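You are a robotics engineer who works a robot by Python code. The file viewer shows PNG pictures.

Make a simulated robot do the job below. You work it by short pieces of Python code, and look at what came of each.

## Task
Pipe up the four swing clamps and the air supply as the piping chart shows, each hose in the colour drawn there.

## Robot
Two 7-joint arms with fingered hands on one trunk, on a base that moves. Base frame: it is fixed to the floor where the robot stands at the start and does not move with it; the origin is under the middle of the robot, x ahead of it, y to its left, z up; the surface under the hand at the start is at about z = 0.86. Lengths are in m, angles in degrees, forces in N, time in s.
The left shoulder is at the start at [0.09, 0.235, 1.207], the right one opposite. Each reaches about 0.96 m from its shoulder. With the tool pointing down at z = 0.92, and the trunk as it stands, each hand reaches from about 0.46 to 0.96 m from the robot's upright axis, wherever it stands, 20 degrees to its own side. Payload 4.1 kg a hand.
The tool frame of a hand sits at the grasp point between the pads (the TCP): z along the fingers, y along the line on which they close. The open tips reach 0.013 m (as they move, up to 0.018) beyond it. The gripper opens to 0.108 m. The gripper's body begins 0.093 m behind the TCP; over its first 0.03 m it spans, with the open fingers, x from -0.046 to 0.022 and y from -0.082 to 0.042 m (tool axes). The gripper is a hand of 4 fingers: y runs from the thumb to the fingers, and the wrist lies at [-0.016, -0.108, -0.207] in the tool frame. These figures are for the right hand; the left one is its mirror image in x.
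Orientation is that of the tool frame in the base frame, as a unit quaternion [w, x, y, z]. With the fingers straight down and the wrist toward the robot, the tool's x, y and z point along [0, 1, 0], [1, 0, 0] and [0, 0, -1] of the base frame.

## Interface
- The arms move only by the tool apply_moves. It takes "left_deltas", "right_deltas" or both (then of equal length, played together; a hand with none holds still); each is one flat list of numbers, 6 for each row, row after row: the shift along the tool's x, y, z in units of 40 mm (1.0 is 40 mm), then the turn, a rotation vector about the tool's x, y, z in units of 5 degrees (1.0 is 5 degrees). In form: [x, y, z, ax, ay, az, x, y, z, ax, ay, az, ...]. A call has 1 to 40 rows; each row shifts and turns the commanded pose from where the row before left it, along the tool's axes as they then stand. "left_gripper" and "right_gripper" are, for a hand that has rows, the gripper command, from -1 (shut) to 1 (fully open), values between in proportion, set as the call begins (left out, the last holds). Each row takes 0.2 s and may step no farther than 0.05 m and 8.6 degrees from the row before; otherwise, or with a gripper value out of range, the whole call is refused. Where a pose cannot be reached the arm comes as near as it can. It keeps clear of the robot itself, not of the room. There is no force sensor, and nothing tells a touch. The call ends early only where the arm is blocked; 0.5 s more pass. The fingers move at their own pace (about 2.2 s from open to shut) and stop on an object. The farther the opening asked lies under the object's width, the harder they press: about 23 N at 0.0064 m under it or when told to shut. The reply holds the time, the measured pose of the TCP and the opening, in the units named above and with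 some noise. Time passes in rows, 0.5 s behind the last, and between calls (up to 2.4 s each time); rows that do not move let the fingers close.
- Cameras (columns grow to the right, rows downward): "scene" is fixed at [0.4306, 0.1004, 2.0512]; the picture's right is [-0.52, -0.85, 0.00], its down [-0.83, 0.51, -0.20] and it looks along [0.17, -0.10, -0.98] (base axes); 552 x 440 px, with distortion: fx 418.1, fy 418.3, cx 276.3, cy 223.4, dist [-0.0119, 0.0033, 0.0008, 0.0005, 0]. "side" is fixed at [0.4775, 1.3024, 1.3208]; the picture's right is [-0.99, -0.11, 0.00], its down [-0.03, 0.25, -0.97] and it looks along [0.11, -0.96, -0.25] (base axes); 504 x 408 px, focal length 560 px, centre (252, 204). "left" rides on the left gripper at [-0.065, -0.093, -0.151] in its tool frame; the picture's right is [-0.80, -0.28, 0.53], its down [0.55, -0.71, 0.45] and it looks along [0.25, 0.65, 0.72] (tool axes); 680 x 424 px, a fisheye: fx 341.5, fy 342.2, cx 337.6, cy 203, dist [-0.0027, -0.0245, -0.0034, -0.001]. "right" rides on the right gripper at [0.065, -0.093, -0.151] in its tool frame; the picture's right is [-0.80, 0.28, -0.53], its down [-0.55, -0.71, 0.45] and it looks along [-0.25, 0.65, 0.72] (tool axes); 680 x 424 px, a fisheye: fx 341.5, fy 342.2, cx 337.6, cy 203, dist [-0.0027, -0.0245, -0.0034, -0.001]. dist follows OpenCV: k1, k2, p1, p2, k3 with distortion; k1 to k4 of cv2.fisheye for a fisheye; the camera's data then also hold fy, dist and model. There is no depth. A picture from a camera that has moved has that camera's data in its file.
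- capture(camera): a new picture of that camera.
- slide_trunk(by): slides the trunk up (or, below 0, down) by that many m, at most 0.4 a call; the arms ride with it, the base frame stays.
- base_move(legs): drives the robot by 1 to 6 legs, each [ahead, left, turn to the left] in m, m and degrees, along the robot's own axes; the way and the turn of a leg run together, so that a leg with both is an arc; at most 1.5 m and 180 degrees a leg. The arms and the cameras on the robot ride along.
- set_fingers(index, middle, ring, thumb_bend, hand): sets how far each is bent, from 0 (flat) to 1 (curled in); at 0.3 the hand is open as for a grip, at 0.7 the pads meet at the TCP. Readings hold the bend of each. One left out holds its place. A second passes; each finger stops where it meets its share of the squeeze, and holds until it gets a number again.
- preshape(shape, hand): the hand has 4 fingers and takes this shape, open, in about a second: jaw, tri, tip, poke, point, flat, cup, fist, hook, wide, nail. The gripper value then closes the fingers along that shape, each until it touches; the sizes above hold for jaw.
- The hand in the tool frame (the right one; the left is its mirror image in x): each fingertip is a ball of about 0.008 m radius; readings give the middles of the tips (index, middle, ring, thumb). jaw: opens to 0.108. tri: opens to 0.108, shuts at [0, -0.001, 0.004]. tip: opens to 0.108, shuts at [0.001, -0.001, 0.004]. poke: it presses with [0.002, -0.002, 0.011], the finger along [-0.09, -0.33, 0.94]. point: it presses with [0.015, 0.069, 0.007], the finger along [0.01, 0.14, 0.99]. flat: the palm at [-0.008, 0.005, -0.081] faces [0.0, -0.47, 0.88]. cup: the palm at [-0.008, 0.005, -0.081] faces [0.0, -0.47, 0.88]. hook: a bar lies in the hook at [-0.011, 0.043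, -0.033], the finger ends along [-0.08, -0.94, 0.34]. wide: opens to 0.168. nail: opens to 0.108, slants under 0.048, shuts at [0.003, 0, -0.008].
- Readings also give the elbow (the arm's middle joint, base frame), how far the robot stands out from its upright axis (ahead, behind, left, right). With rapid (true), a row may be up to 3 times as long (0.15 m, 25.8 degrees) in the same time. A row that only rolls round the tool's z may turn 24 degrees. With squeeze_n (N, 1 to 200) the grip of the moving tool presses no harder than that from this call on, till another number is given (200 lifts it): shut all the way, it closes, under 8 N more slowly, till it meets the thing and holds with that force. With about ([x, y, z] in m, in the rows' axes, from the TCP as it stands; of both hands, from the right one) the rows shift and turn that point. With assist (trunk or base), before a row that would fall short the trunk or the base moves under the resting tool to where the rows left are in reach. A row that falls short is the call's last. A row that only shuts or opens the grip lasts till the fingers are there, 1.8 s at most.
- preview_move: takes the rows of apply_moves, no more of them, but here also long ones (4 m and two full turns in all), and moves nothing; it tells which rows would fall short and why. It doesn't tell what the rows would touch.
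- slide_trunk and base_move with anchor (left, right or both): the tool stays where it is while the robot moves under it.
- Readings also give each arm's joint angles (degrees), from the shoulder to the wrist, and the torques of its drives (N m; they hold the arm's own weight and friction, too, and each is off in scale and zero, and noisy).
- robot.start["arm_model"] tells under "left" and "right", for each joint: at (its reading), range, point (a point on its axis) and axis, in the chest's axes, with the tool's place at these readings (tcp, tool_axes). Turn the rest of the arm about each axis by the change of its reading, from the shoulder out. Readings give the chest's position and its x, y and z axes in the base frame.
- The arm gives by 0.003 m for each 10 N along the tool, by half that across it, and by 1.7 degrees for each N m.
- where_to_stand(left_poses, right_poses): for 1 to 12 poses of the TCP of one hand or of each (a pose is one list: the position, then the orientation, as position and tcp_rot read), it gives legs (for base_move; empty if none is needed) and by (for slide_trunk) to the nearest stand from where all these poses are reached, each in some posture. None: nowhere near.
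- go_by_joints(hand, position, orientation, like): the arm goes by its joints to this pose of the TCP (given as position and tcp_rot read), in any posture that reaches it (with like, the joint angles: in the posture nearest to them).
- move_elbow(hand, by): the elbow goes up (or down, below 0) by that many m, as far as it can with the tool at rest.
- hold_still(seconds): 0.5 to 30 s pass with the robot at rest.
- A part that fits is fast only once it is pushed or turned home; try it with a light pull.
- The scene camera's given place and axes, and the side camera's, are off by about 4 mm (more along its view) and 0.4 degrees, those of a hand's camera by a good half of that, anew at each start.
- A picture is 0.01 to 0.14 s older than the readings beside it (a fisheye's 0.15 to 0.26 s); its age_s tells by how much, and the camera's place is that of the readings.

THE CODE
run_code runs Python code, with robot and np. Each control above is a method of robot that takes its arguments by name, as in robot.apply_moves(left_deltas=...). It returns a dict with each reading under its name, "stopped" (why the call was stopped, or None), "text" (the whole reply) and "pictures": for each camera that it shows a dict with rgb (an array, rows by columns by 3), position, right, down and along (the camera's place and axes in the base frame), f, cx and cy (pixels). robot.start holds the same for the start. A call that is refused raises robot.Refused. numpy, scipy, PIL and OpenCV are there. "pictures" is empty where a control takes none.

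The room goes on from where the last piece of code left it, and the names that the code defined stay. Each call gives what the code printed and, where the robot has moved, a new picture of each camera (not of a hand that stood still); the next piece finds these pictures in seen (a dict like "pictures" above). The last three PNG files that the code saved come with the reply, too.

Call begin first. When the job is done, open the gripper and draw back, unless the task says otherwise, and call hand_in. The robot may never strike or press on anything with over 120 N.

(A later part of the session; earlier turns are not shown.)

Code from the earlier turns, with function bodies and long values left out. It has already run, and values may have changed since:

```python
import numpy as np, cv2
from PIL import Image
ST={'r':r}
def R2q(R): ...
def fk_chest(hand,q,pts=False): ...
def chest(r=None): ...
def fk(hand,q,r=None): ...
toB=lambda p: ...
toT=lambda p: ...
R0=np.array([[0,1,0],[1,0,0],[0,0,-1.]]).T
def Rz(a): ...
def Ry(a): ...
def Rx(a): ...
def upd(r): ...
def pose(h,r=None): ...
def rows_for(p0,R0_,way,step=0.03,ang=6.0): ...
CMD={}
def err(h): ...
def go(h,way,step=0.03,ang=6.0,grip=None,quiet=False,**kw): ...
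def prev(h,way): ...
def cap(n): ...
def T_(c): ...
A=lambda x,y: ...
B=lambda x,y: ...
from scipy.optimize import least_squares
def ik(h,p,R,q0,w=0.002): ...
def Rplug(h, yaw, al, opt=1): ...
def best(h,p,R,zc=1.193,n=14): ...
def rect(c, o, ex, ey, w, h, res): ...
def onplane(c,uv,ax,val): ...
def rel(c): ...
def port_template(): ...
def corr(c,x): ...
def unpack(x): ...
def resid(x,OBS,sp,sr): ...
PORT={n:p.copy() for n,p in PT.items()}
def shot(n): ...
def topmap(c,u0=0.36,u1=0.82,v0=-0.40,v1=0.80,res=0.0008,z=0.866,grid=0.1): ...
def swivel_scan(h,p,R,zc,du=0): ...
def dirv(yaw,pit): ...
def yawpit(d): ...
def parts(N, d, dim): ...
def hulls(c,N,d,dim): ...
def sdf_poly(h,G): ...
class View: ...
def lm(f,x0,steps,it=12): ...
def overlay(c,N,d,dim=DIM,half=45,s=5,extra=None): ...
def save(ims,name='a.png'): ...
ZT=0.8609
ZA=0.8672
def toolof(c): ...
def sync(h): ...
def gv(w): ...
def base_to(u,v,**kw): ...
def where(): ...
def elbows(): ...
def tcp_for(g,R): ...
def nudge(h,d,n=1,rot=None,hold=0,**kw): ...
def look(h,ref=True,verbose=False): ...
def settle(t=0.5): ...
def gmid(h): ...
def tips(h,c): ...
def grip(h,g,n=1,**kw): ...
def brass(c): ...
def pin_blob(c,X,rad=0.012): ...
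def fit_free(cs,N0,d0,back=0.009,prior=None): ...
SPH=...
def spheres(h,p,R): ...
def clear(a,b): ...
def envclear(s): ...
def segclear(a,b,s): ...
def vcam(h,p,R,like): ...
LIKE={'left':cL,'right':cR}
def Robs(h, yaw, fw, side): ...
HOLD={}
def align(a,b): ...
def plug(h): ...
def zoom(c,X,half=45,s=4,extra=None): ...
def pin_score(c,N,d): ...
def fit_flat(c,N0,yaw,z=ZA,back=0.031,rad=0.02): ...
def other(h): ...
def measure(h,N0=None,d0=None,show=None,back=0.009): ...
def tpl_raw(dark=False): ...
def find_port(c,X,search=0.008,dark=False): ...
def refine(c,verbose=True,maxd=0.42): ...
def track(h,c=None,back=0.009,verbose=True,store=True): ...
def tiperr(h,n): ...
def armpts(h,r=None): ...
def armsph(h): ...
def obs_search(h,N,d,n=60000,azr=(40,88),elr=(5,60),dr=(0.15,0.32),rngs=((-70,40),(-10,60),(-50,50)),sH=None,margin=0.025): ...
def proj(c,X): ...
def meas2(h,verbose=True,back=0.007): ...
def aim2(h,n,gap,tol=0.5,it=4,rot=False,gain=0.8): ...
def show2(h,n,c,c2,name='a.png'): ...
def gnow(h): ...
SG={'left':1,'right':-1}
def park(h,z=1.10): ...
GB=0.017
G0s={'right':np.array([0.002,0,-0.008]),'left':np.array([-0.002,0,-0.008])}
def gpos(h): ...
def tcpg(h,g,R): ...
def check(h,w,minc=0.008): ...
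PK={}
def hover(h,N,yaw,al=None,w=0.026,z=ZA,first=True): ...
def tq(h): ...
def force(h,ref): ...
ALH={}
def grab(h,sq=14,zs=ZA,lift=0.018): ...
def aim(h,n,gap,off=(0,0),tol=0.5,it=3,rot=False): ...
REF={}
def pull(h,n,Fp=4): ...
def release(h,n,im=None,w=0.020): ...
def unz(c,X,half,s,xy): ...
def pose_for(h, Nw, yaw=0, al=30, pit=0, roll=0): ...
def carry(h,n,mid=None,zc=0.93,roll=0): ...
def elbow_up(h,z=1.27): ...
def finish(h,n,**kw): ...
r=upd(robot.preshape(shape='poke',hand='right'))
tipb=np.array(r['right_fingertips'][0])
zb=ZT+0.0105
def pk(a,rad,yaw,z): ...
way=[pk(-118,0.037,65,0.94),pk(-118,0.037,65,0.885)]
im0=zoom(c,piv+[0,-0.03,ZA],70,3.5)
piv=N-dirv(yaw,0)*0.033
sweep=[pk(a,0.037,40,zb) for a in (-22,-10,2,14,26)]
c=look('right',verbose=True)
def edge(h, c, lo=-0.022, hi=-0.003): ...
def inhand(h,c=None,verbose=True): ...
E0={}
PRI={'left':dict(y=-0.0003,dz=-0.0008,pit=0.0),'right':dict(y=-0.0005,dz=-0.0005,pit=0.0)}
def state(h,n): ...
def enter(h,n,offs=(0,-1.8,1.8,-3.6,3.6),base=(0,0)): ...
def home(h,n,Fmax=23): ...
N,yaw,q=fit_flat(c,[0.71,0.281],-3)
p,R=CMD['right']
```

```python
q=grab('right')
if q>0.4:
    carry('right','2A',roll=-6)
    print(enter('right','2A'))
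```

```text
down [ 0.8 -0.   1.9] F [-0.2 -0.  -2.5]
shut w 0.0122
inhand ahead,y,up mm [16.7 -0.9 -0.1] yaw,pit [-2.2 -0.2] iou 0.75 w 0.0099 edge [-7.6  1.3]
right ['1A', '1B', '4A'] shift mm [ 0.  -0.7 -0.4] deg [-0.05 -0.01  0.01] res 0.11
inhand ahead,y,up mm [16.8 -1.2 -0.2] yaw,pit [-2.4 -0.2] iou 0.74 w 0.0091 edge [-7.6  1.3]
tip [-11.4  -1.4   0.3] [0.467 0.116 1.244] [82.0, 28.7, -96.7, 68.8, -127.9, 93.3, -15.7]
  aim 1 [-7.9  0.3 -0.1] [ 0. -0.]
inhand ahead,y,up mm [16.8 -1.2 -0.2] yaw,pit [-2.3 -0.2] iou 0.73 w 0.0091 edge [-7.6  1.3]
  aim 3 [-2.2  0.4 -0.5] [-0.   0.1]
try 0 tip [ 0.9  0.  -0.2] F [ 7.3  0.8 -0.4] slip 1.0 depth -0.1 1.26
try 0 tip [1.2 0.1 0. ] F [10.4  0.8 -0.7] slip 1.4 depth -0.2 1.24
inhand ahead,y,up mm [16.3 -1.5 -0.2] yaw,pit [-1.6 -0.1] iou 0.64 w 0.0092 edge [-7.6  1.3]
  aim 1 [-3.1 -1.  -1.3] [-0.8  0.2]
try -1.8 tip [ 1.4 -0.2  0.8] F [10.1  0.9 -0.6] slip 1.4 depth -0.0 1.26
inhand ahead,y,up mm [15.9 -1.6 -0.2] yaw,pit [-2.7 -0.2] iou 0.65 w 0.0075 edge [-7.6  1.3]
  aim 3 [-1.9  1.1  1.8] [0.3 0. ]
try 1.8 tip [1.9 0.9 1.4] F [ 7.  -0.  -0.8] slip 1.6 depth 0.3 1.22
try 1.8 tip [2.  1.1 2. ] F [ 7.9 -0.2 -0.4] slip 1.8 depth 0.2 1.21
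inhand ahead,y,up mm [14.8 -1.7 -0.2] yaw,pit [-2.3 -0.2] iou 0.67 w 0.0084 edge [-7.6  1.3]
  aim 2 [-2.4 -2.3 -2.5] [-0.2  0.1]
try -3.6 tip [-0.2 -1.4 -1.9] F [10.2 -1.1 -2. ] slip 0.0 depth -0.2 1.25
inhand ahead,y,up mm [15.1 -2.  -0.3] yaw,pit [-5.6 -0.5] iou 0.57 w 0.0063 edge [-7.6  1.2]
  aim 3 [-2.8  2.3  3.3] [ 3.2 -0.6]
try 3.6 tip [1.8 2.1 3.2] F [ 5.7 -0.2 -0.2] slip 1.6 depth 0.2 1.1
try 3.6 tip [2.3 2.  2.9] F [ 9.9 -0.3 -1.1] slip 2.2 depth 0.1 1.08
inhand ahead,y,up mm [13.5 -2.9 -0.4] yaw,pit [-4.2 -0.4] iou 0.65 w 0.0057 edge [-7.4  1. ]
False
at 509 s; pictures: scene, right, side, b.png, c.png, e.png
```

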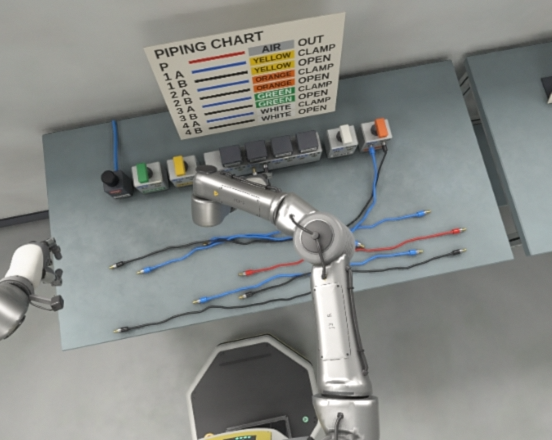

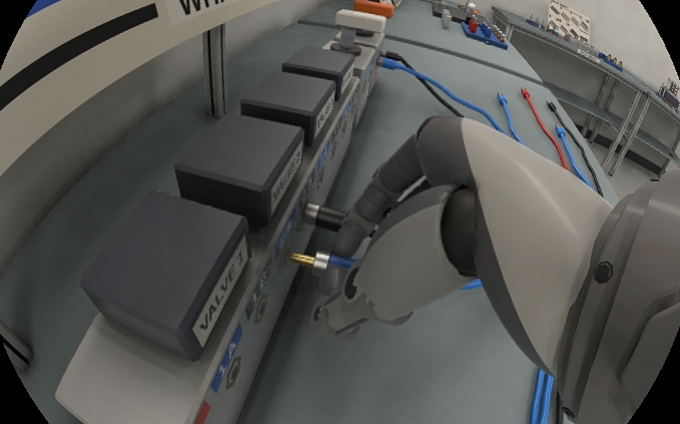

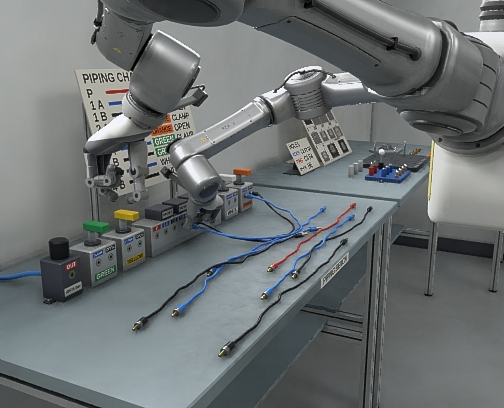

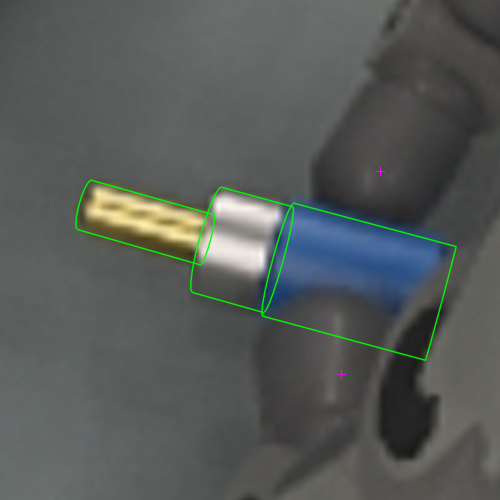

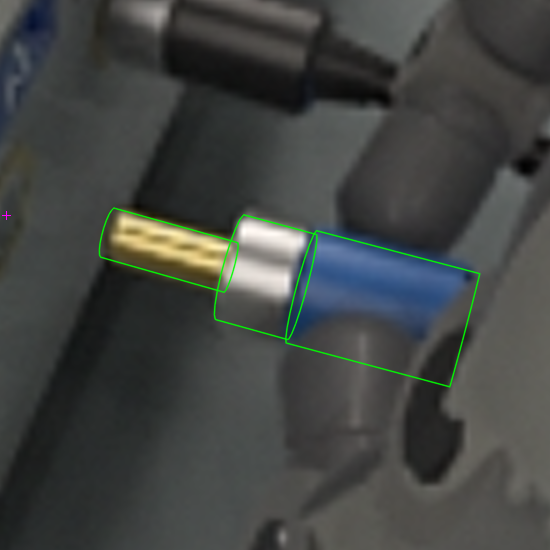

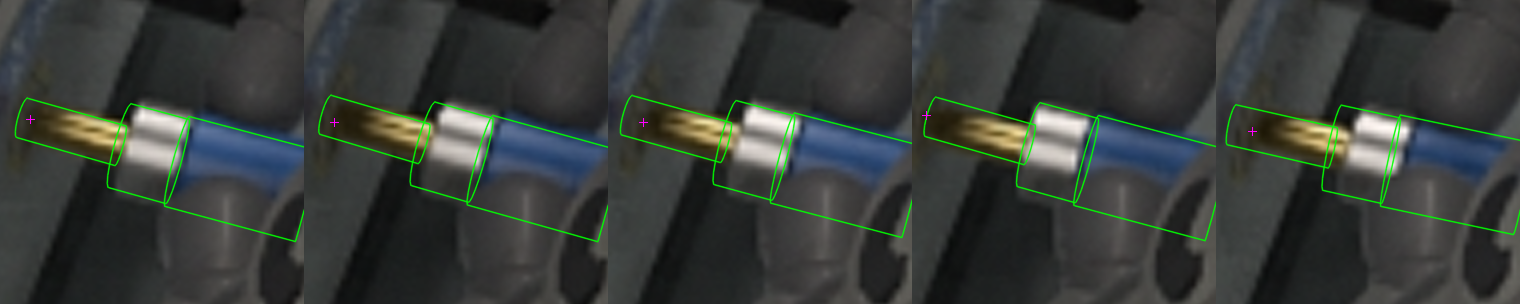

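```python
def laydown(h,N,yaw):
    look(h); al=ALH[h]; N0,d0=plug(h); R=Rplug(h,yaw,al); g=np.r_[N[:2],ZA]-dirv(yaw,0)*GB
    p,R0_=CMD[h]
    go(h,[(p+[-0.015,0,0.003],R0_),(tcpg(h,g+[0,0,0.025],R),R),(tcpg(h,g+[0,0,0.004],R),R)],step=0.01,ang=4,quiet=True); settle()
    grip(h,gv(0.024),2); settle(); look(h); p,R=CMD[h]; go(h,[(p+[0,0,0.016],R)],step=0.008,quiet=True); settle()
laydown('right',[0.705,0.27],10)
c=look('right'); N,yaw,q=fit_flat(c,[0.705,0.27],10,back=0.014); print(N,yaw,q)
hover('right',N,yaw,w=0.024,first=False)
```

```text
[0.6993 0.2758 0.8672] 12.208310715618207 0.71
near fit [0.6995 0.2757 0.8672] 12.9 0.72 elbow [0.462 0.092 1.242] [80.9, 32.0, -98.1, 83.2, -131.6, 85.6, -13.1]
at 517 s; pictures: scene, right, side, a.png
```

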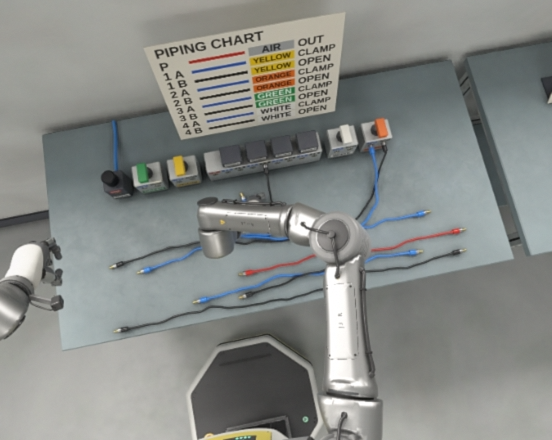

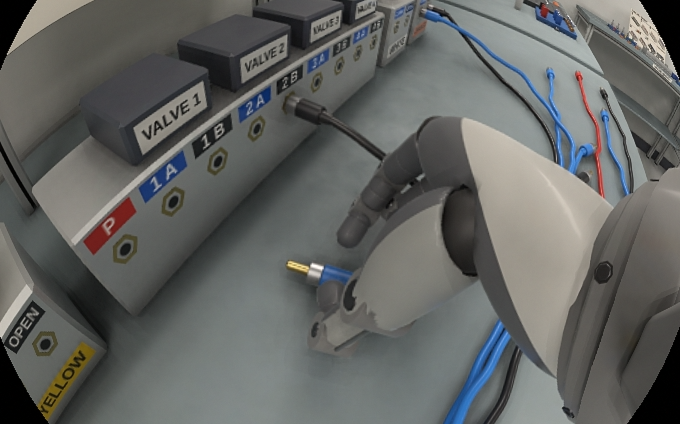

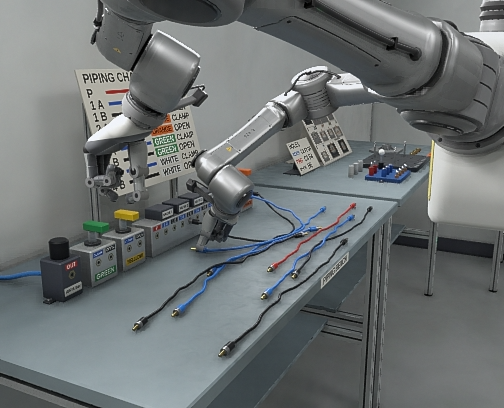

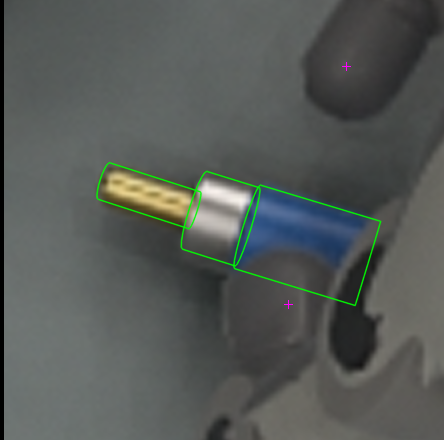

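```python
def grab(h,sq=14,zs=ZA,lift=0.018,Fd=5.5):
    N,yaw,al=PK[h][:3]; R=Rplug(h,yaw,al); g=N-dirv(yaw,0)*GB; ALH[h]=al
    look(h); go(h,[(tcpg(h,[g[0],g[1],zs+0.007],R),R)],step=0.006,quiet=True); settle(); look(h); ref=tq(h)
    go(h,[(tcpg(h,[g[0],g[1],zs],R),R)],step=0.005,quiet=True); settle(); look(h); F=force(h,ref)
    for k in range(3):
        if F[2]<-Fd: break
        nudge(h,[0,0,-0.0012]); settle(); look(h); F=force(h,ref)
    print('down',((gpos(h)-g)*1000).round(1),'F',F.round(1))
    r=grip(h,-1,3,squeeze_n=8); settle(); look(h); print('shut w',r[h+'_grip_width'],((gpos(h)-g)*1000).round(1))
    p,R=CMD[h]; go(h,[(p+[0,0,lift],R)],step=0.006,quiet=True)
    grip(h,-1,2,squeeze_n=sq); settle()
    sx=-SG[h]; a=np.radians(al); f=np.array([sx*np.cos(a),0,np.sin(a)]); HOLD[h]=(G0s[h]+f*GB+[0,-0.0005,0.001],f)
    c,q=inhand(h); save([overlay(c,*plug(h),half=50,s=5,extra=tips(h,c))],'b.png'); return q
q=grab('right')
carry('right','2A',roll=0); aim('right','2A',0.004,rot=True,it=1)
SPH[5]=[-0.003,-0.0376,-0.0146,0.0105]; SPH[6]=[-0.003,-0.04,-0.04,0.016]; SPH[0]=[0.002,0.013,-0.008,.009]; SPH[1]=[0,-0.014,-0.009,.009]
sH=np.vstack([spheres('right',*CMD['right']),armsph('right')])
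res=obs_search('right',*plug('right'),n=150000,azr=(50,85),elr=(3,35),dr=(0.2,0.38),rngs=((-70,10),(-40,30),(-100,-20)),sH=sH,margin=0.018)
own=look('right'); b=(PORT['2A']-own['position'])[1:]; a0=np.degrees(np.arctan2(-b[1],-b[0]))
elv=np.degrees(np.arctan2(np.tan(np.radians(res[:,4])),np.sin(np.radians(res[:,3]))))
sco=np.sin(np.radians(a0-elv))/res[:,5]
print(len(res),a0); print(np.c_[sco,res][np.argsort(-sco)[:12]].round(2))
```

```text
down [ 0.5 -0.7  2.2] F [ 1.8 -1.2 -6.3]
shut w 0.0123 [ 1.2 -1.1  1.1]
inhand ahead,y,up mm [16.7 -1.7 -0.3] yaw,pit [-1.  -0.1] iou 0.77 w 0.01 edge [-7.6  1.3]
right ['1A', '1B', '3B', '4A', '4B'] shift mm [ 0.4 -0.6 -0.5] deg [-0.01 -0.02 -0.  ] res 0.36
inhand ahead,y,up mm [16.7 -2.  -0.3] yaw,pit [-1.7 -0.1] iou 0.71 w 0.0097 edge [-7.6  1.3]
tip [-11.2   3.   -1.1] [0.466 0.096 1.25 ] [81.8, 31.9, -95.5, 71.7, -126.1, 88.3, -15.2]
  aim 1 [-6.1 -1.   1.7] [-0.3 -0.2]
645 59.584693542441556
[[  1.81 -13.31   3.57 -67.38  61.78  17.78   0.35   0.67   0.39   0.91 411.21 185.28]
 [  1.81 -11.06  -9.63 -84.09  66.2   18.62   0.35   0.67   0.38   0.93 387.02 210.72]
 [  1.78 -20.26   9.07 -58.    64.16  17.46   0.36   0.68   0.42   0.9  420.79 168.34]
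 [  1.76 -14.68  -9.71 -76.03  65.12  20.52   0.34   0.66   0.38   0.92 396.55 175.58]
 [  1.75 -12.79 -22.71 -80.62  70.1   23.3    0.33   0.67   0.37   0.92 410.93 185.85]
 [  1.74  -4.82 -39.63 -96.57  71.28  22.57   0.34   0.68   0.36   0.94 395.83 233.48]
 [  1.71 -29.13 -27.84 -89.93  76.6   19.67   0.37   0.65   0.41   0.93 395.35 135.3 ]
 [  1.7  -26.89 -28.65 -87.09  69.88  21.67   0.35   0.62   0.38   0.93 388.49 105.75]
 [  1.7   -8.21 -30.29 -91.08  69.64  24.     0.33   0.68   0.35   0.94 387.29 213.03]
 [  1.7   -2.66 -22.88 -78.87  64.66  24.38   0.32   0.67   0.36   0.92 421.02 207.42]
 [  1.7   -7.27 -12.77 -78.01  65.89  21.79   0.35   0.68   0.38   0.93 412.28 213.05]
 [  1.69 -11.91  -5.47 -59.03  63.7   22.24   0.34   0.67   0.4    0.9  451.89 159.21]]
at 529 s; pictures: scene, right, side, b.png, c.png
```

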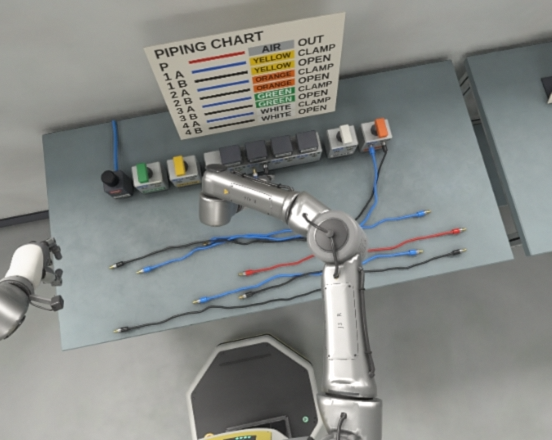

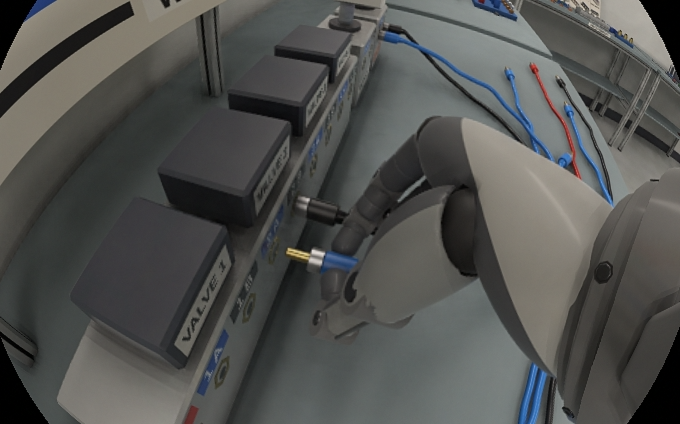

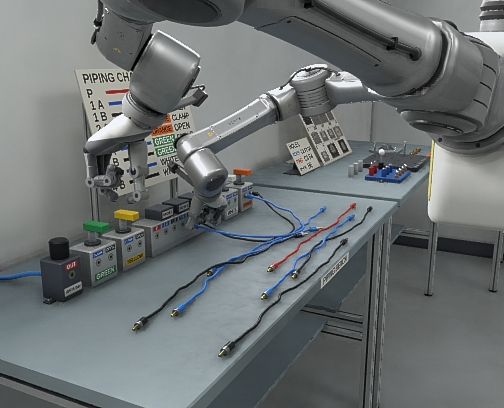

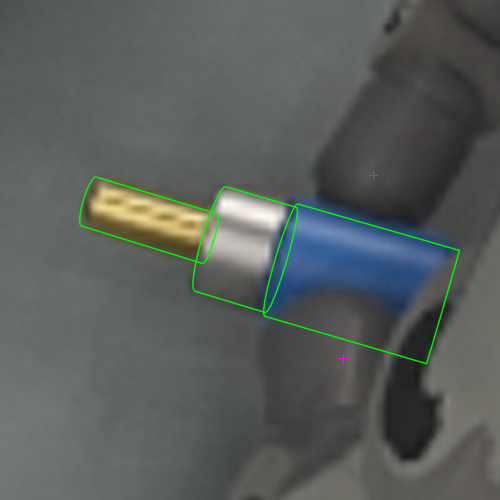

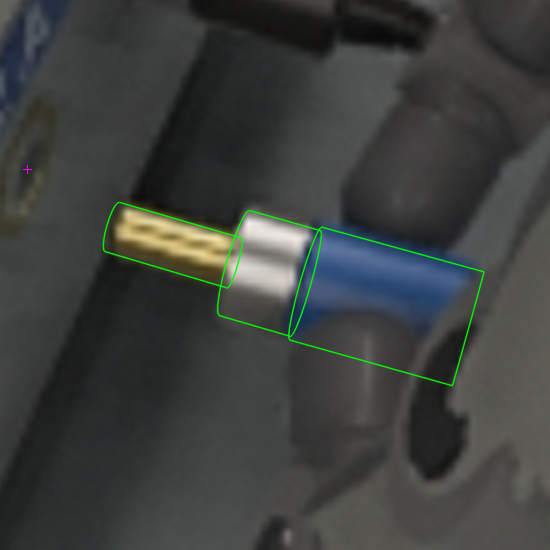

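```python
def Robs(h,yaw,fw,side):
    s=SG[h]; return Rz(s*yaw)@Ry(-fw)@Rx(s*side)@R0
def observe(o,n,dv=0.18,ang=(-12,-5,-59),u=0.668,z=0.91):
    look(o,False); s=SG[o]; v=PORT[n][1]+s*dv; R=Robs(o,*ang)
    w=[([0.64,v+s*0.10,1.0],Robs(o,*(np.array(ang)*0.5))),([u-0.01,v+s*0.04,z+0.035],R),([u,v,z],R)]
    sH=np.vstack([spheres(other(o),*CMD[other(o)]),armsph(other(o))]); print('clear',[round(clear(spheres(o,*a),sH),3) for a in w],proj(vcam(o,*w[-1],LIKE[o]),PORT[n]))
    if not check(o,w): raise Exception('no way')
    go(o,w,step=0.035,ang=7,quiet=True); settle(); print(elbows()[o],ST['r'][o+'_joint angles'])
observe('left','2A')
c=look('right',verbose=True); c2=look('left',verbose=True); print(tiperr('right','2A').round(1))
show2('right','2A',c,c2)
```

```text
clear [np.float64(0.106), np.float64(0.096), np.float64(0.095)] [[436.3557 155.9766]]
[0.355 0.824 1.065] [44.3, 37.3, -59.1, 71.5, -62.3, 24.9, -172.4]
right ['1A', '1B', '3A', '3B', '4B'] shift mm [-0.8 -1.5 -0.6] deg [-0.08  0.02  0.02] res 0.29
left ['GC', 'P', '1A', '1B', '2A'] shift mm [ 0.9 -0.3 -1.2] deg [ 0.01 -0.02 -0.03] res 0.06
[-5.6 -1.6  1.1]
at 533 s; pictures: scene, left, side, a.png
```

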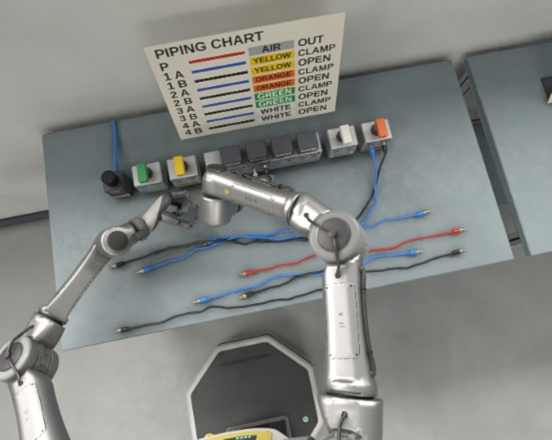

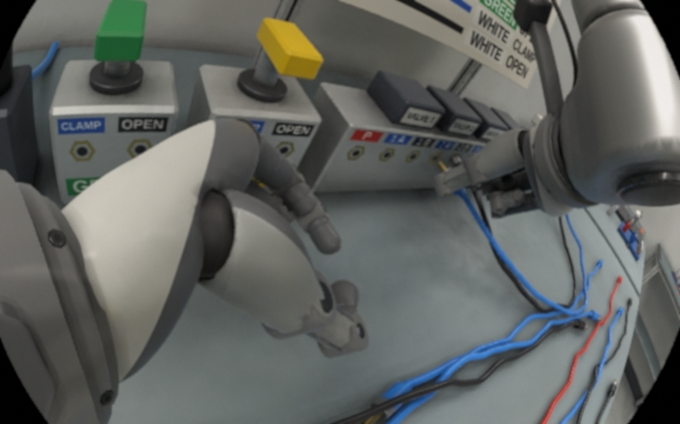

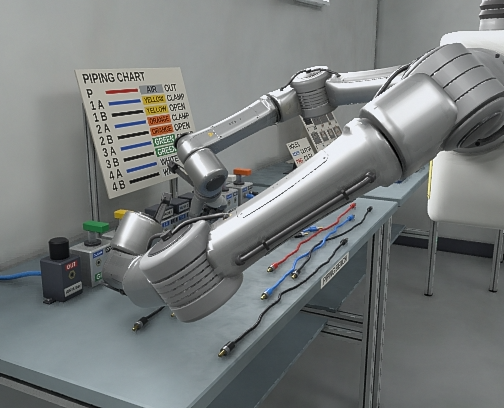

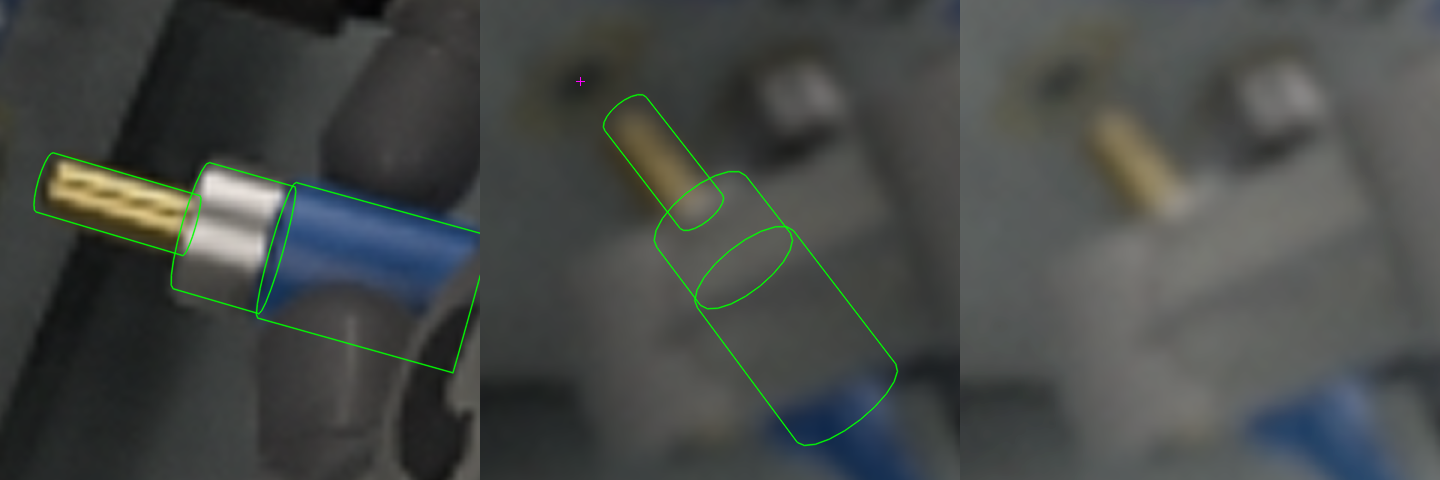

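```python
def pin_centroid(c,X,d):
    uv=proj(c,[X,X+d*0.004]); e=uv[1]-uv[0]; px=c['f']/np.linalg.norm(X-c['position']); L=np.linalg.norm(e)/0.004; e/=np.linalg.norm(e); nn=np.array([e[1],-e[0]])
    I=c['rgb'].astype(np.float32); b=((I[...,0]+I[...,1])/2-I[...,2])/(I.mean(2)+25)
    s=np.linspace(-0.004,0.003,12)*L; t=np.linspace(-0.008,0.008,65)*px
    G=(uv[0]+s[:,None,None]*e+t[None,:,None]*nn).astype(np.float32); pr=cv2.remap(b,G[...,0],G[...,1],cv2.INTER_LINEAR).mean(0)
    base=np.percentile(pr,15); w=np.clip((pr-base)/(pr.max()-base)-0.3,0,0.45); i=pr.argmax(); lab=np.cumsum(w==0); w=w*(lab==lab[i])
    return uv[0]+nn*(w@t)/w.sum(),nn,pr.max()-base
def offs2(h,n,c,c2):
    N,d=plug(h); X=N+d*0.007; A=[];b=[];qs=[]
    for cc in(c,c2):
        if cc is c: U=proj(c,X)[0]; uv=proj(c,[X,X+d*0.004]); e=uv[1]-uv[0]; e/=np.linalg.norm(e); nn=np.array([e[1],-e[0]]); q=1
        else: U,nn,q=pin_centroid(cc,X,d)
        X0=np.array([X[0],*PORT[n][1:]]); V=proj(cc,[X0,X0+[0,0.001,0],X0+[0,0,0.001]])
        A.append((V[1:]-V[0])@nn); b.append((U-V[0])@nn); qs.append(q)
    return np.linalg.solve(np.array(A),np.array(b)),np.round(b,2),round(qs[1],2)
def two(h,n,verbose=True):
    c=look(h); c2=look(other(h)); o,b,q=offs2(h,n,c,c2); e=tiperr(h,n)
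    if verbose: print('  own',e.round(1),'two',o.round(1),'px',b,q)
    return c,c2,np.r_[e[0],o]
for i in range(5):
    c,c2,e=two('right','2A'); e=e-[-1.8,0,0]
    if np.abs(e[1:]).max()<0.45 and abs(e[0])<0.8: break
    nudge('right',-e/1000*(1 if i==0 else 0.7),n=2); settle()
show2('right','2A',c,c2); print(pin_centroid(c,plug('right')[0]+plug('right')[1]*0.007,plug('right')[1])[0]-proj(c,plug('right')[0]+plug('right')[1]*0.007)[0])
REF['right']=tq('right'); inhand('right',c)
for k in range(3):
    nudge('right',[0.002,0,0],n=3); settle(); c,F,e,sl,dep,g=state('right','2A'); print('tip',e.round(1),'F',F.round(1),'slip',round(sl,1),'depth',round(dep,1))
    c,c2,e=two('right','2A')
    if F[0]>4.5: break
show2('right','2A',c,c2,'b.png')
```

```text
own [-5.6 -1.6  1. ] two [-2.6 -0.7] px [-3.51 -0.53] 0.32
  own [-0.6  1.2  1.9] two [0.2 0.3] px [ 0.06 -0.18] 0.34
  own [-0.6  0.9  1.8] two [-0.1  0.1] px [-0.25 -0.12] 0.34
  own [-2.5  0.6  1.5] two [-0.4 -0.1] px [-0.44 -0.03] 0.34
[-0.0079  0.0267]
inhand ahead,y,up mm [16.6 -2.4 -0.4] yaw,pit [-1.3 -0.1] iou 0.66 w 0.0106 edge [-7.8  1.3]
tip [-1.4 -0.3  1.4] F [ 0.2  0.  -0.5] slip 0.0 depth -1.4
  own [-1.4 -0.2  1.4] two [-1.1 -0.2] px [-1.58 -0.31] 0.33
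tip [1.5 0.2 1.3] F [ 1.2 -0.3 -0.4] slip 0.0 depth 1.5
  own [1.6 0.2 1.2] two [-0.1  0.5] px [-0.7  -0.51] 0.32
tip [2.8 0.7 2.9] F [ 3.5 -0.4 -1.6] slip 0.2 depth 2.6
  own [2.8 0.7 2.8] two [-0.5  0.7] px [-1.39 -0.77] 0.3
at 540 s; pictures: scene, right, side, a.png, b.png
```

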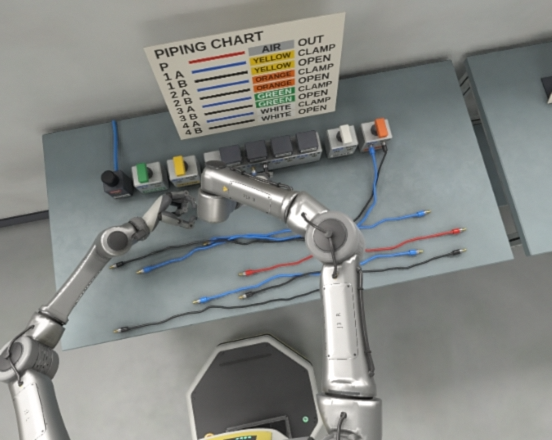

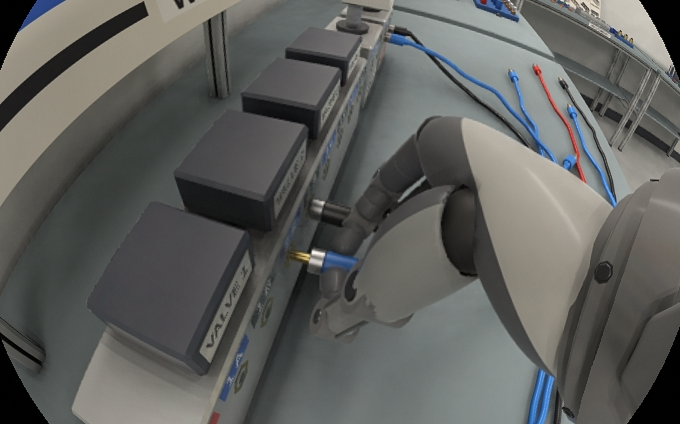

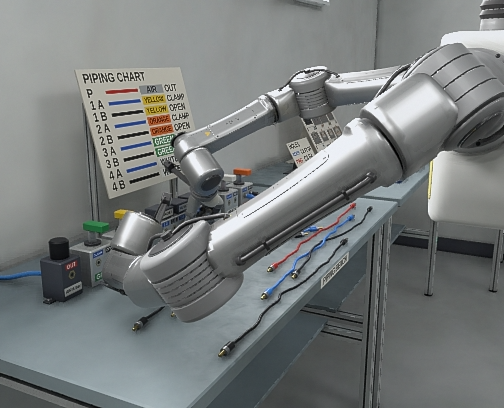

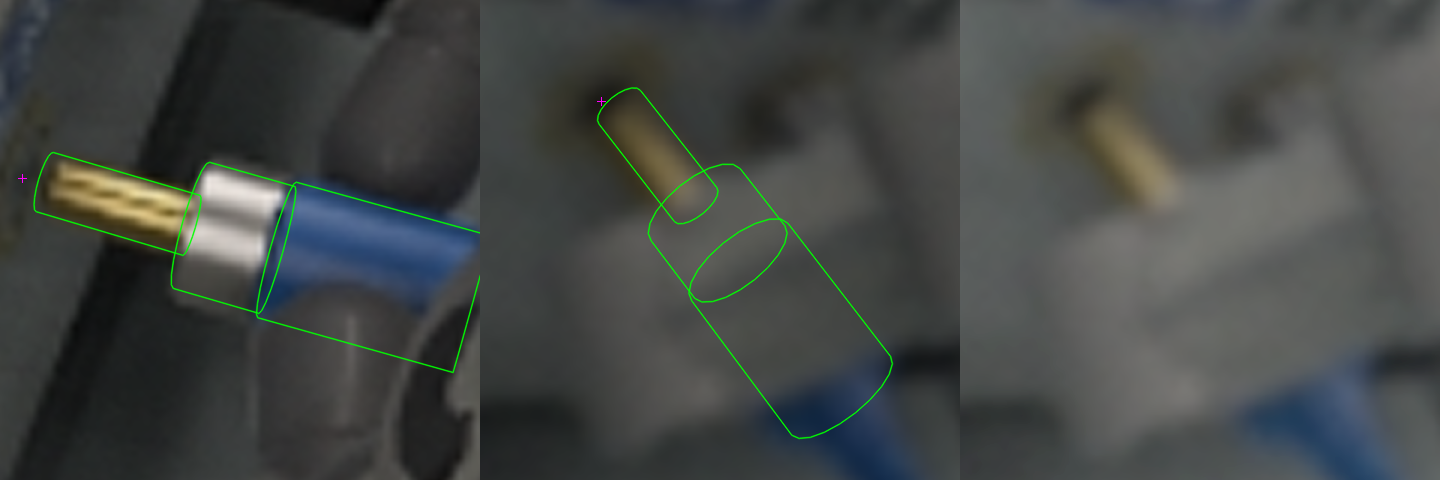

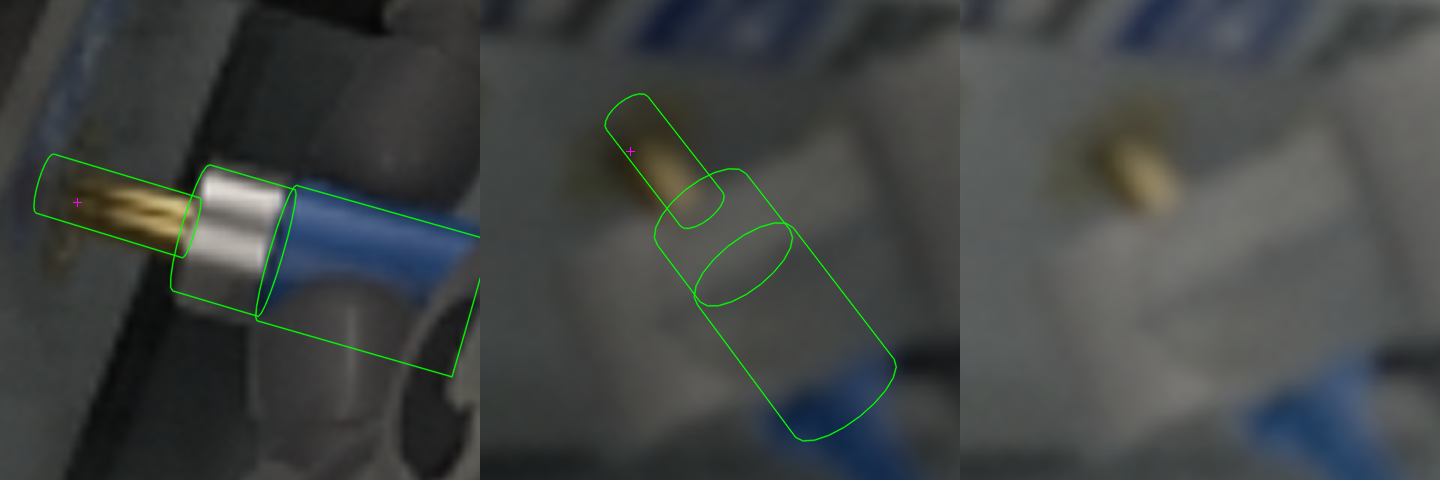

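```python
def finish2(h,n):
    if not home(h,n): print('NOT HOME'); return False
    im,held=pull(h,n)
    if not held: print('NOT HELD'); save([im],'b.png'); return False
    release(h,n,im); print('DONE',n); return True
nudge('right',[0.0015,0,-0.0005],n=2); settle(); c,F,e,sl,dep,g=state('right','2A'); print('tip',e.round(1),'F',F.round(1),'slip',round(sl,1),'depth',round(dep,1))
if dep>2.8: finish2('right','2A')
```

```text
tip [3.1 0.6 2.8] F [ 5.4 -1.  -1.8] slip 0.4 depth 2.7
at 542 s; pictures: scene, side
```

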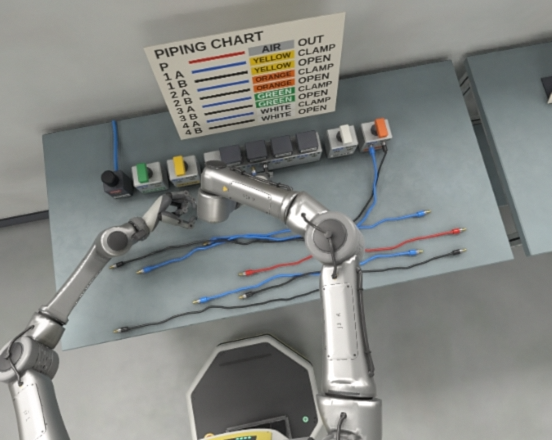

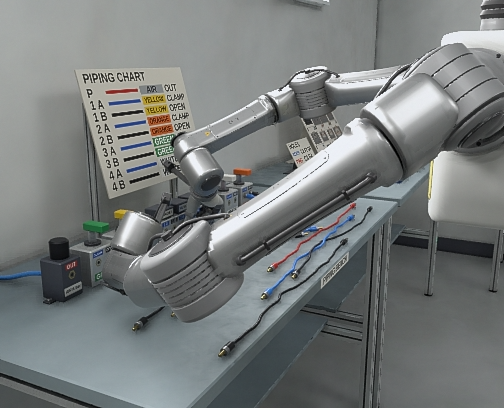

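```python
finish2('right','2A')
```

```text
push 0 [5.  1.1 3.5] F [ 7.9 -0.6 -3. ] slip 0.4 depth 4.6 1.22 w 0.009
 push 1 [9.3 0.4 1.3] F [ 9.4 -1.  -3.7] slip 0.6 depth 8.7 1.23 w 0.0092
 push 2 [11.5  1.7  2.8] F [ 9.9 -0.9 -3.8] slip 0.8 depth 10.7 1.19 w 0.0093
 push 3 [11.8  1.8  3.1] F [13.7 -1.  -3. ] slip 1.0 depth 10.8 1.26 w 0.0093
 push 4 [13.4  1.5  3.4] F [10.8 -1.4 -3.7] slip 1.0 depth 12.4 1.17 w 0.0093
 push 5 [16.3  2.   3.3] F [12.8 -1.3 -4. ] slip 1.0 depth 15.3 1.08 w 0.0093
 push 6 [16.7  2.   3.2] F [17.  -1.7 -2.3] slip 1.4 depth 15.3 1.07 w 0.0093
 push 7 [17.6  0.7  3.5] F [20.5 -2.  -3. ] slip 2.0 depth 15.6 1.14 w 0.0093
 pull [15.9  0.6  3.5] F [-7.2 -2.6 -3.5]
DONE 2A
at 564 s; pictures: scene, right, side, a.png, b.png
```

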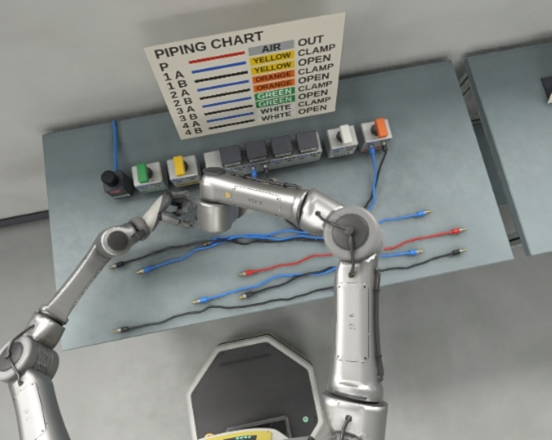

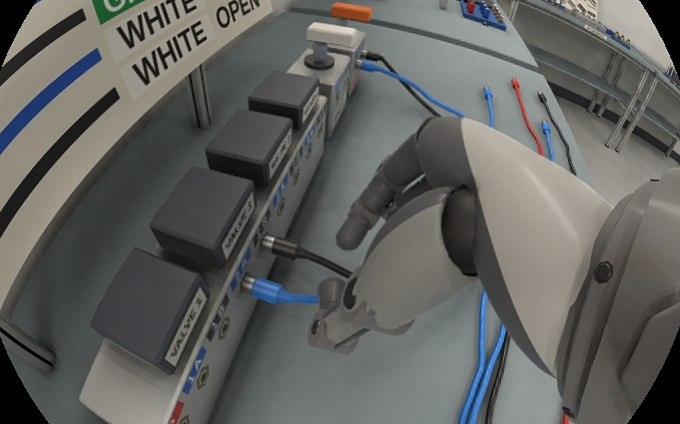

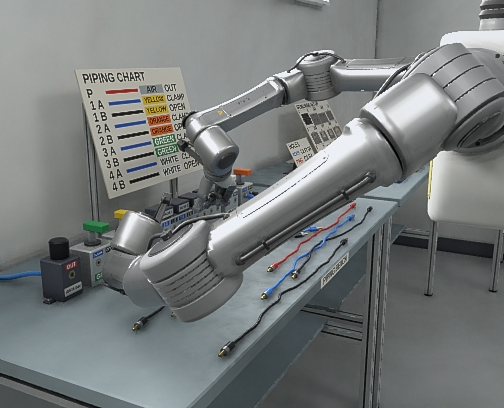

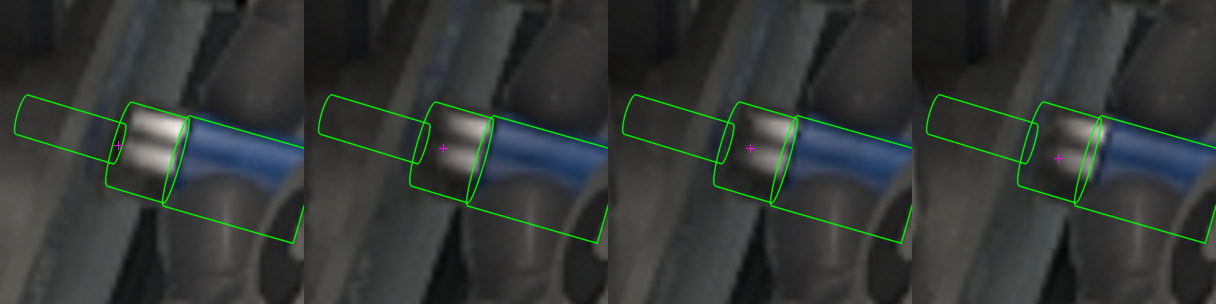

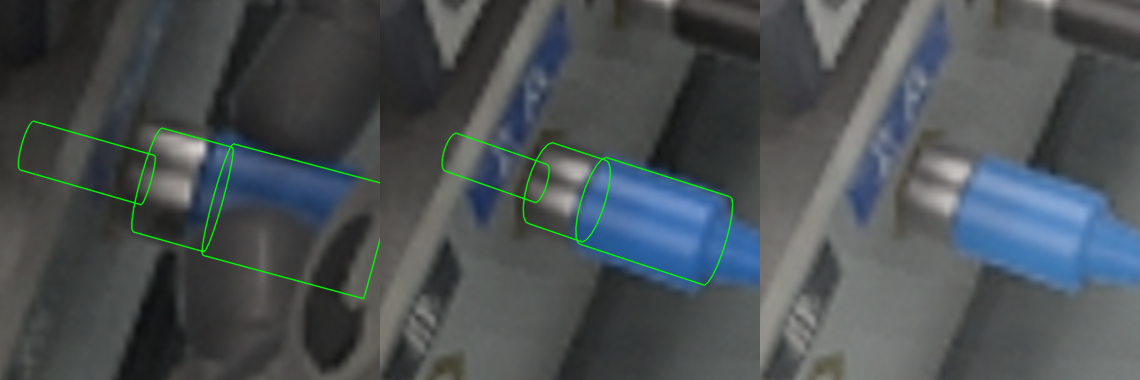

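```python
look('left',False); p,R=CMD['left']; go('left',[(p+[-0.01,0.05,0.05],R)],quiet=True); park('left')
look('right'); p,R=CMD['right']
go('right',[(p+[-0.04,0,0.04],R),([0.56,-0.02,1.0],Rplug('right',90,0))],quiet=True); settle(); c=look('right')
go('right',[([0.56,-0.12,1.06],Rplug('right',90,0))],quiet=True); settle()
Image.fromarray(topmap(c,0.36,0.72,-0.15,0.45,0.0005,grid=0.05)).save('a.png')
Image.fromarray(topmap(shot('scene'),v0=-0.45,v1=0.75)).save('b.png')
```

```text
parked left [0.561 0.707 1.107] [0.25  0.978 1.386] [86.5, 87.2, -81.1, 118.3, -108.3, 60.1, -121.4]
at 576 s; pictures: scene, right, left, side, a.png, b.png
```

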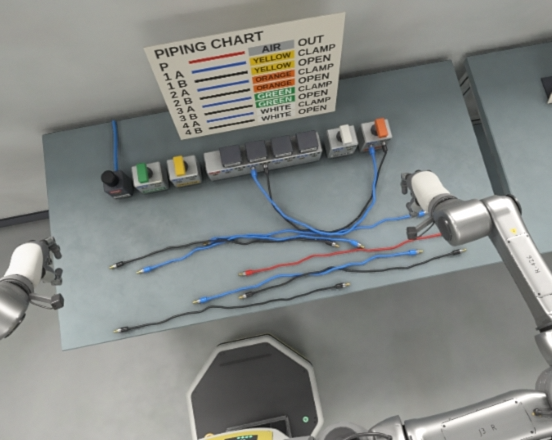

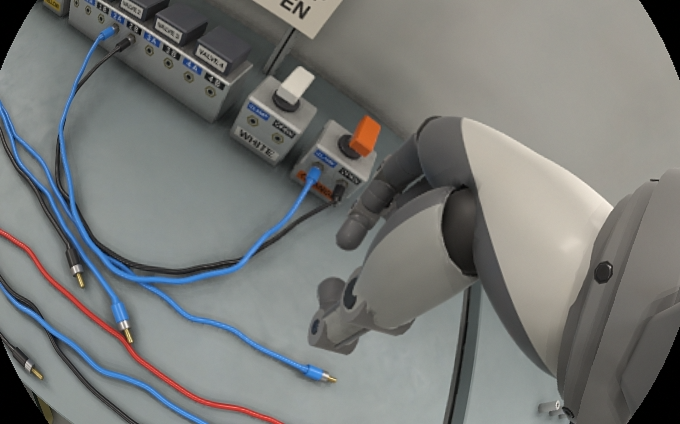

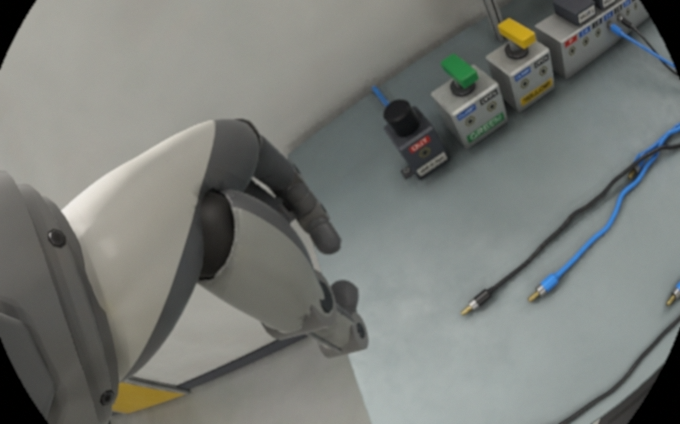

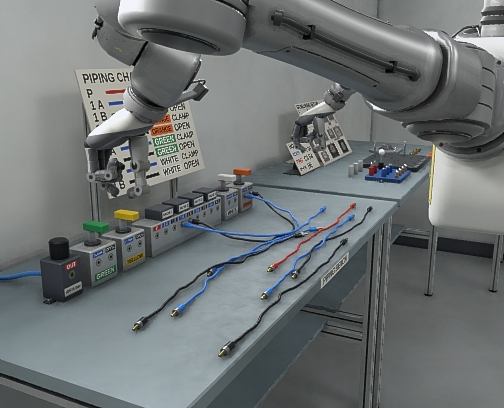

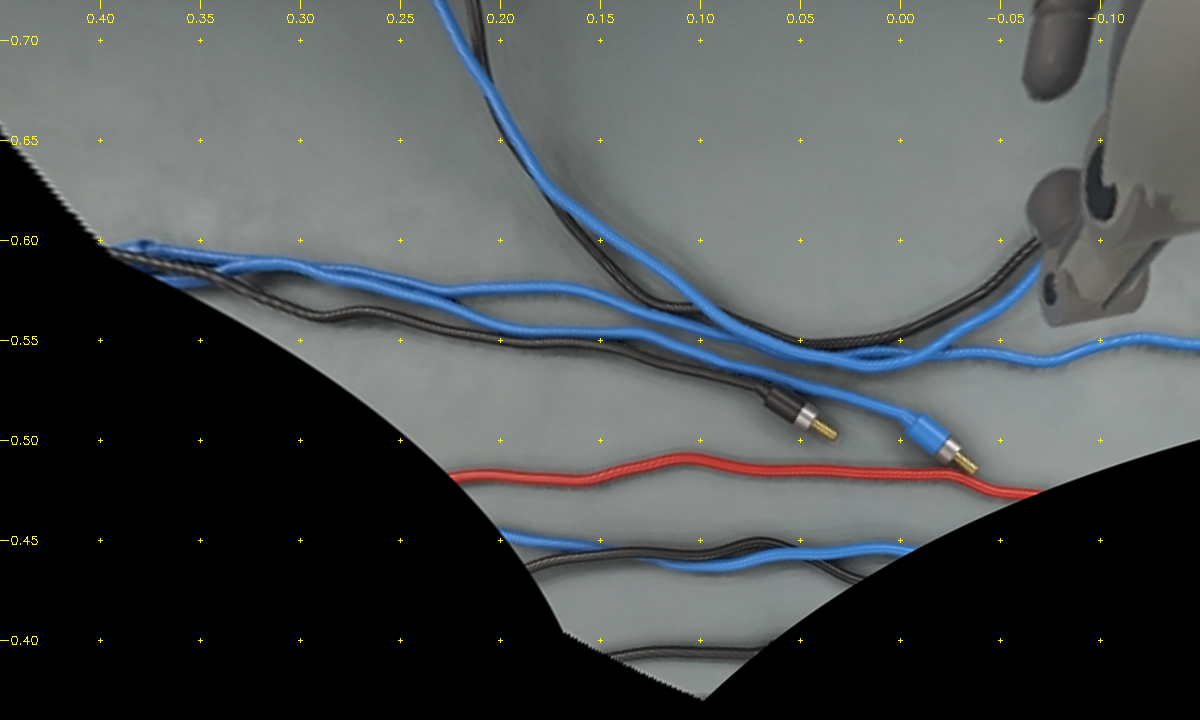

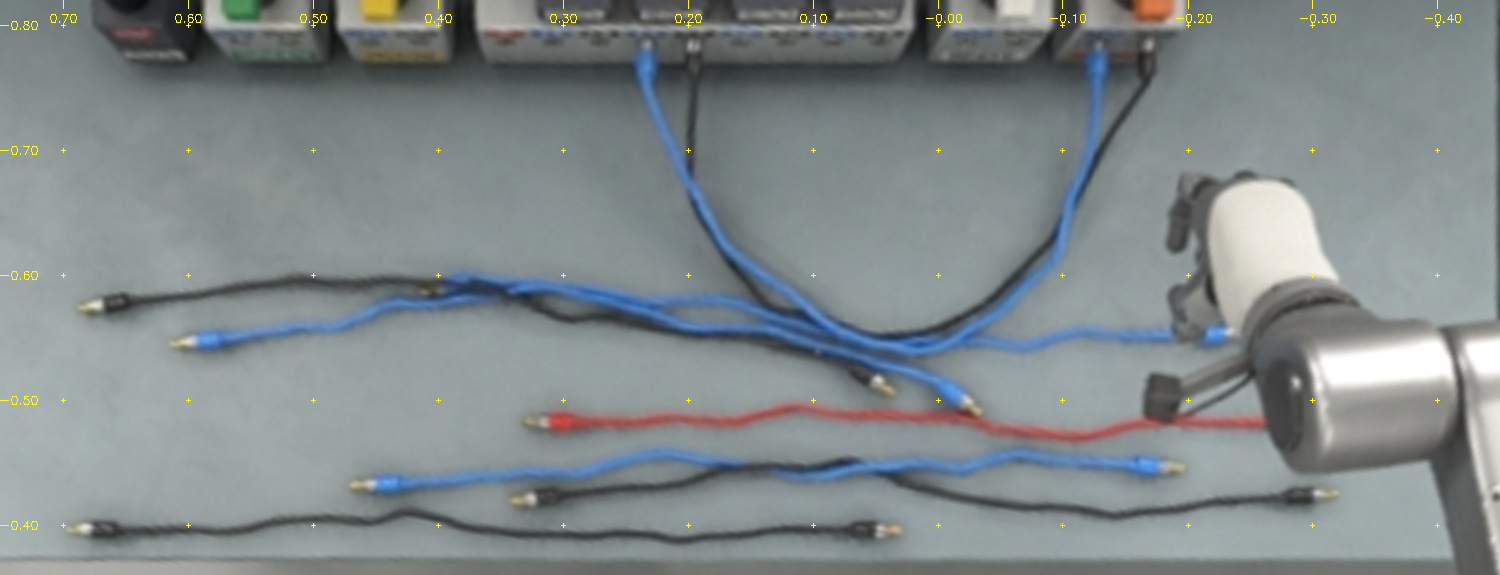

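```python
park('right'); base_to(-0.08,0.72)
hover('right',[0.571,0.668],97,w=0.024)
q=grab('right')
```

```text
parked right [0.559 0.107 1.1  ] [ 0.246 -0.175  1.305] [59.3, 84.3, -47.3, 118.3, -110.6, 70.6, -127.7]
base [-0.083  0.711  0.4  ]
far fit [0.5735 0.6695 0.8672] 98.0 0.68
near fit [0.5738 0.6695 0.8672] 98.6 0.73 elbow [0.284 0.266 1.1  ] [48.7, 43.7, -55.7, 86.9, -122.7, 41.0, -128.3]
down [ 1.1 -0.5  2. ] F [ 1.5 -0.4 -6.8]
shut w 0.0126 [ 1.9 -0.8  0.2]
inhand ahead,y,up mm [18.7 -0.3 -0. ] yaw,pit [2.3 0.2] iou 0.83 w 0.0106 edge [-8.2  0.8]
at 595 s; pictures: scene, right, left, side, a.png, b.png
```

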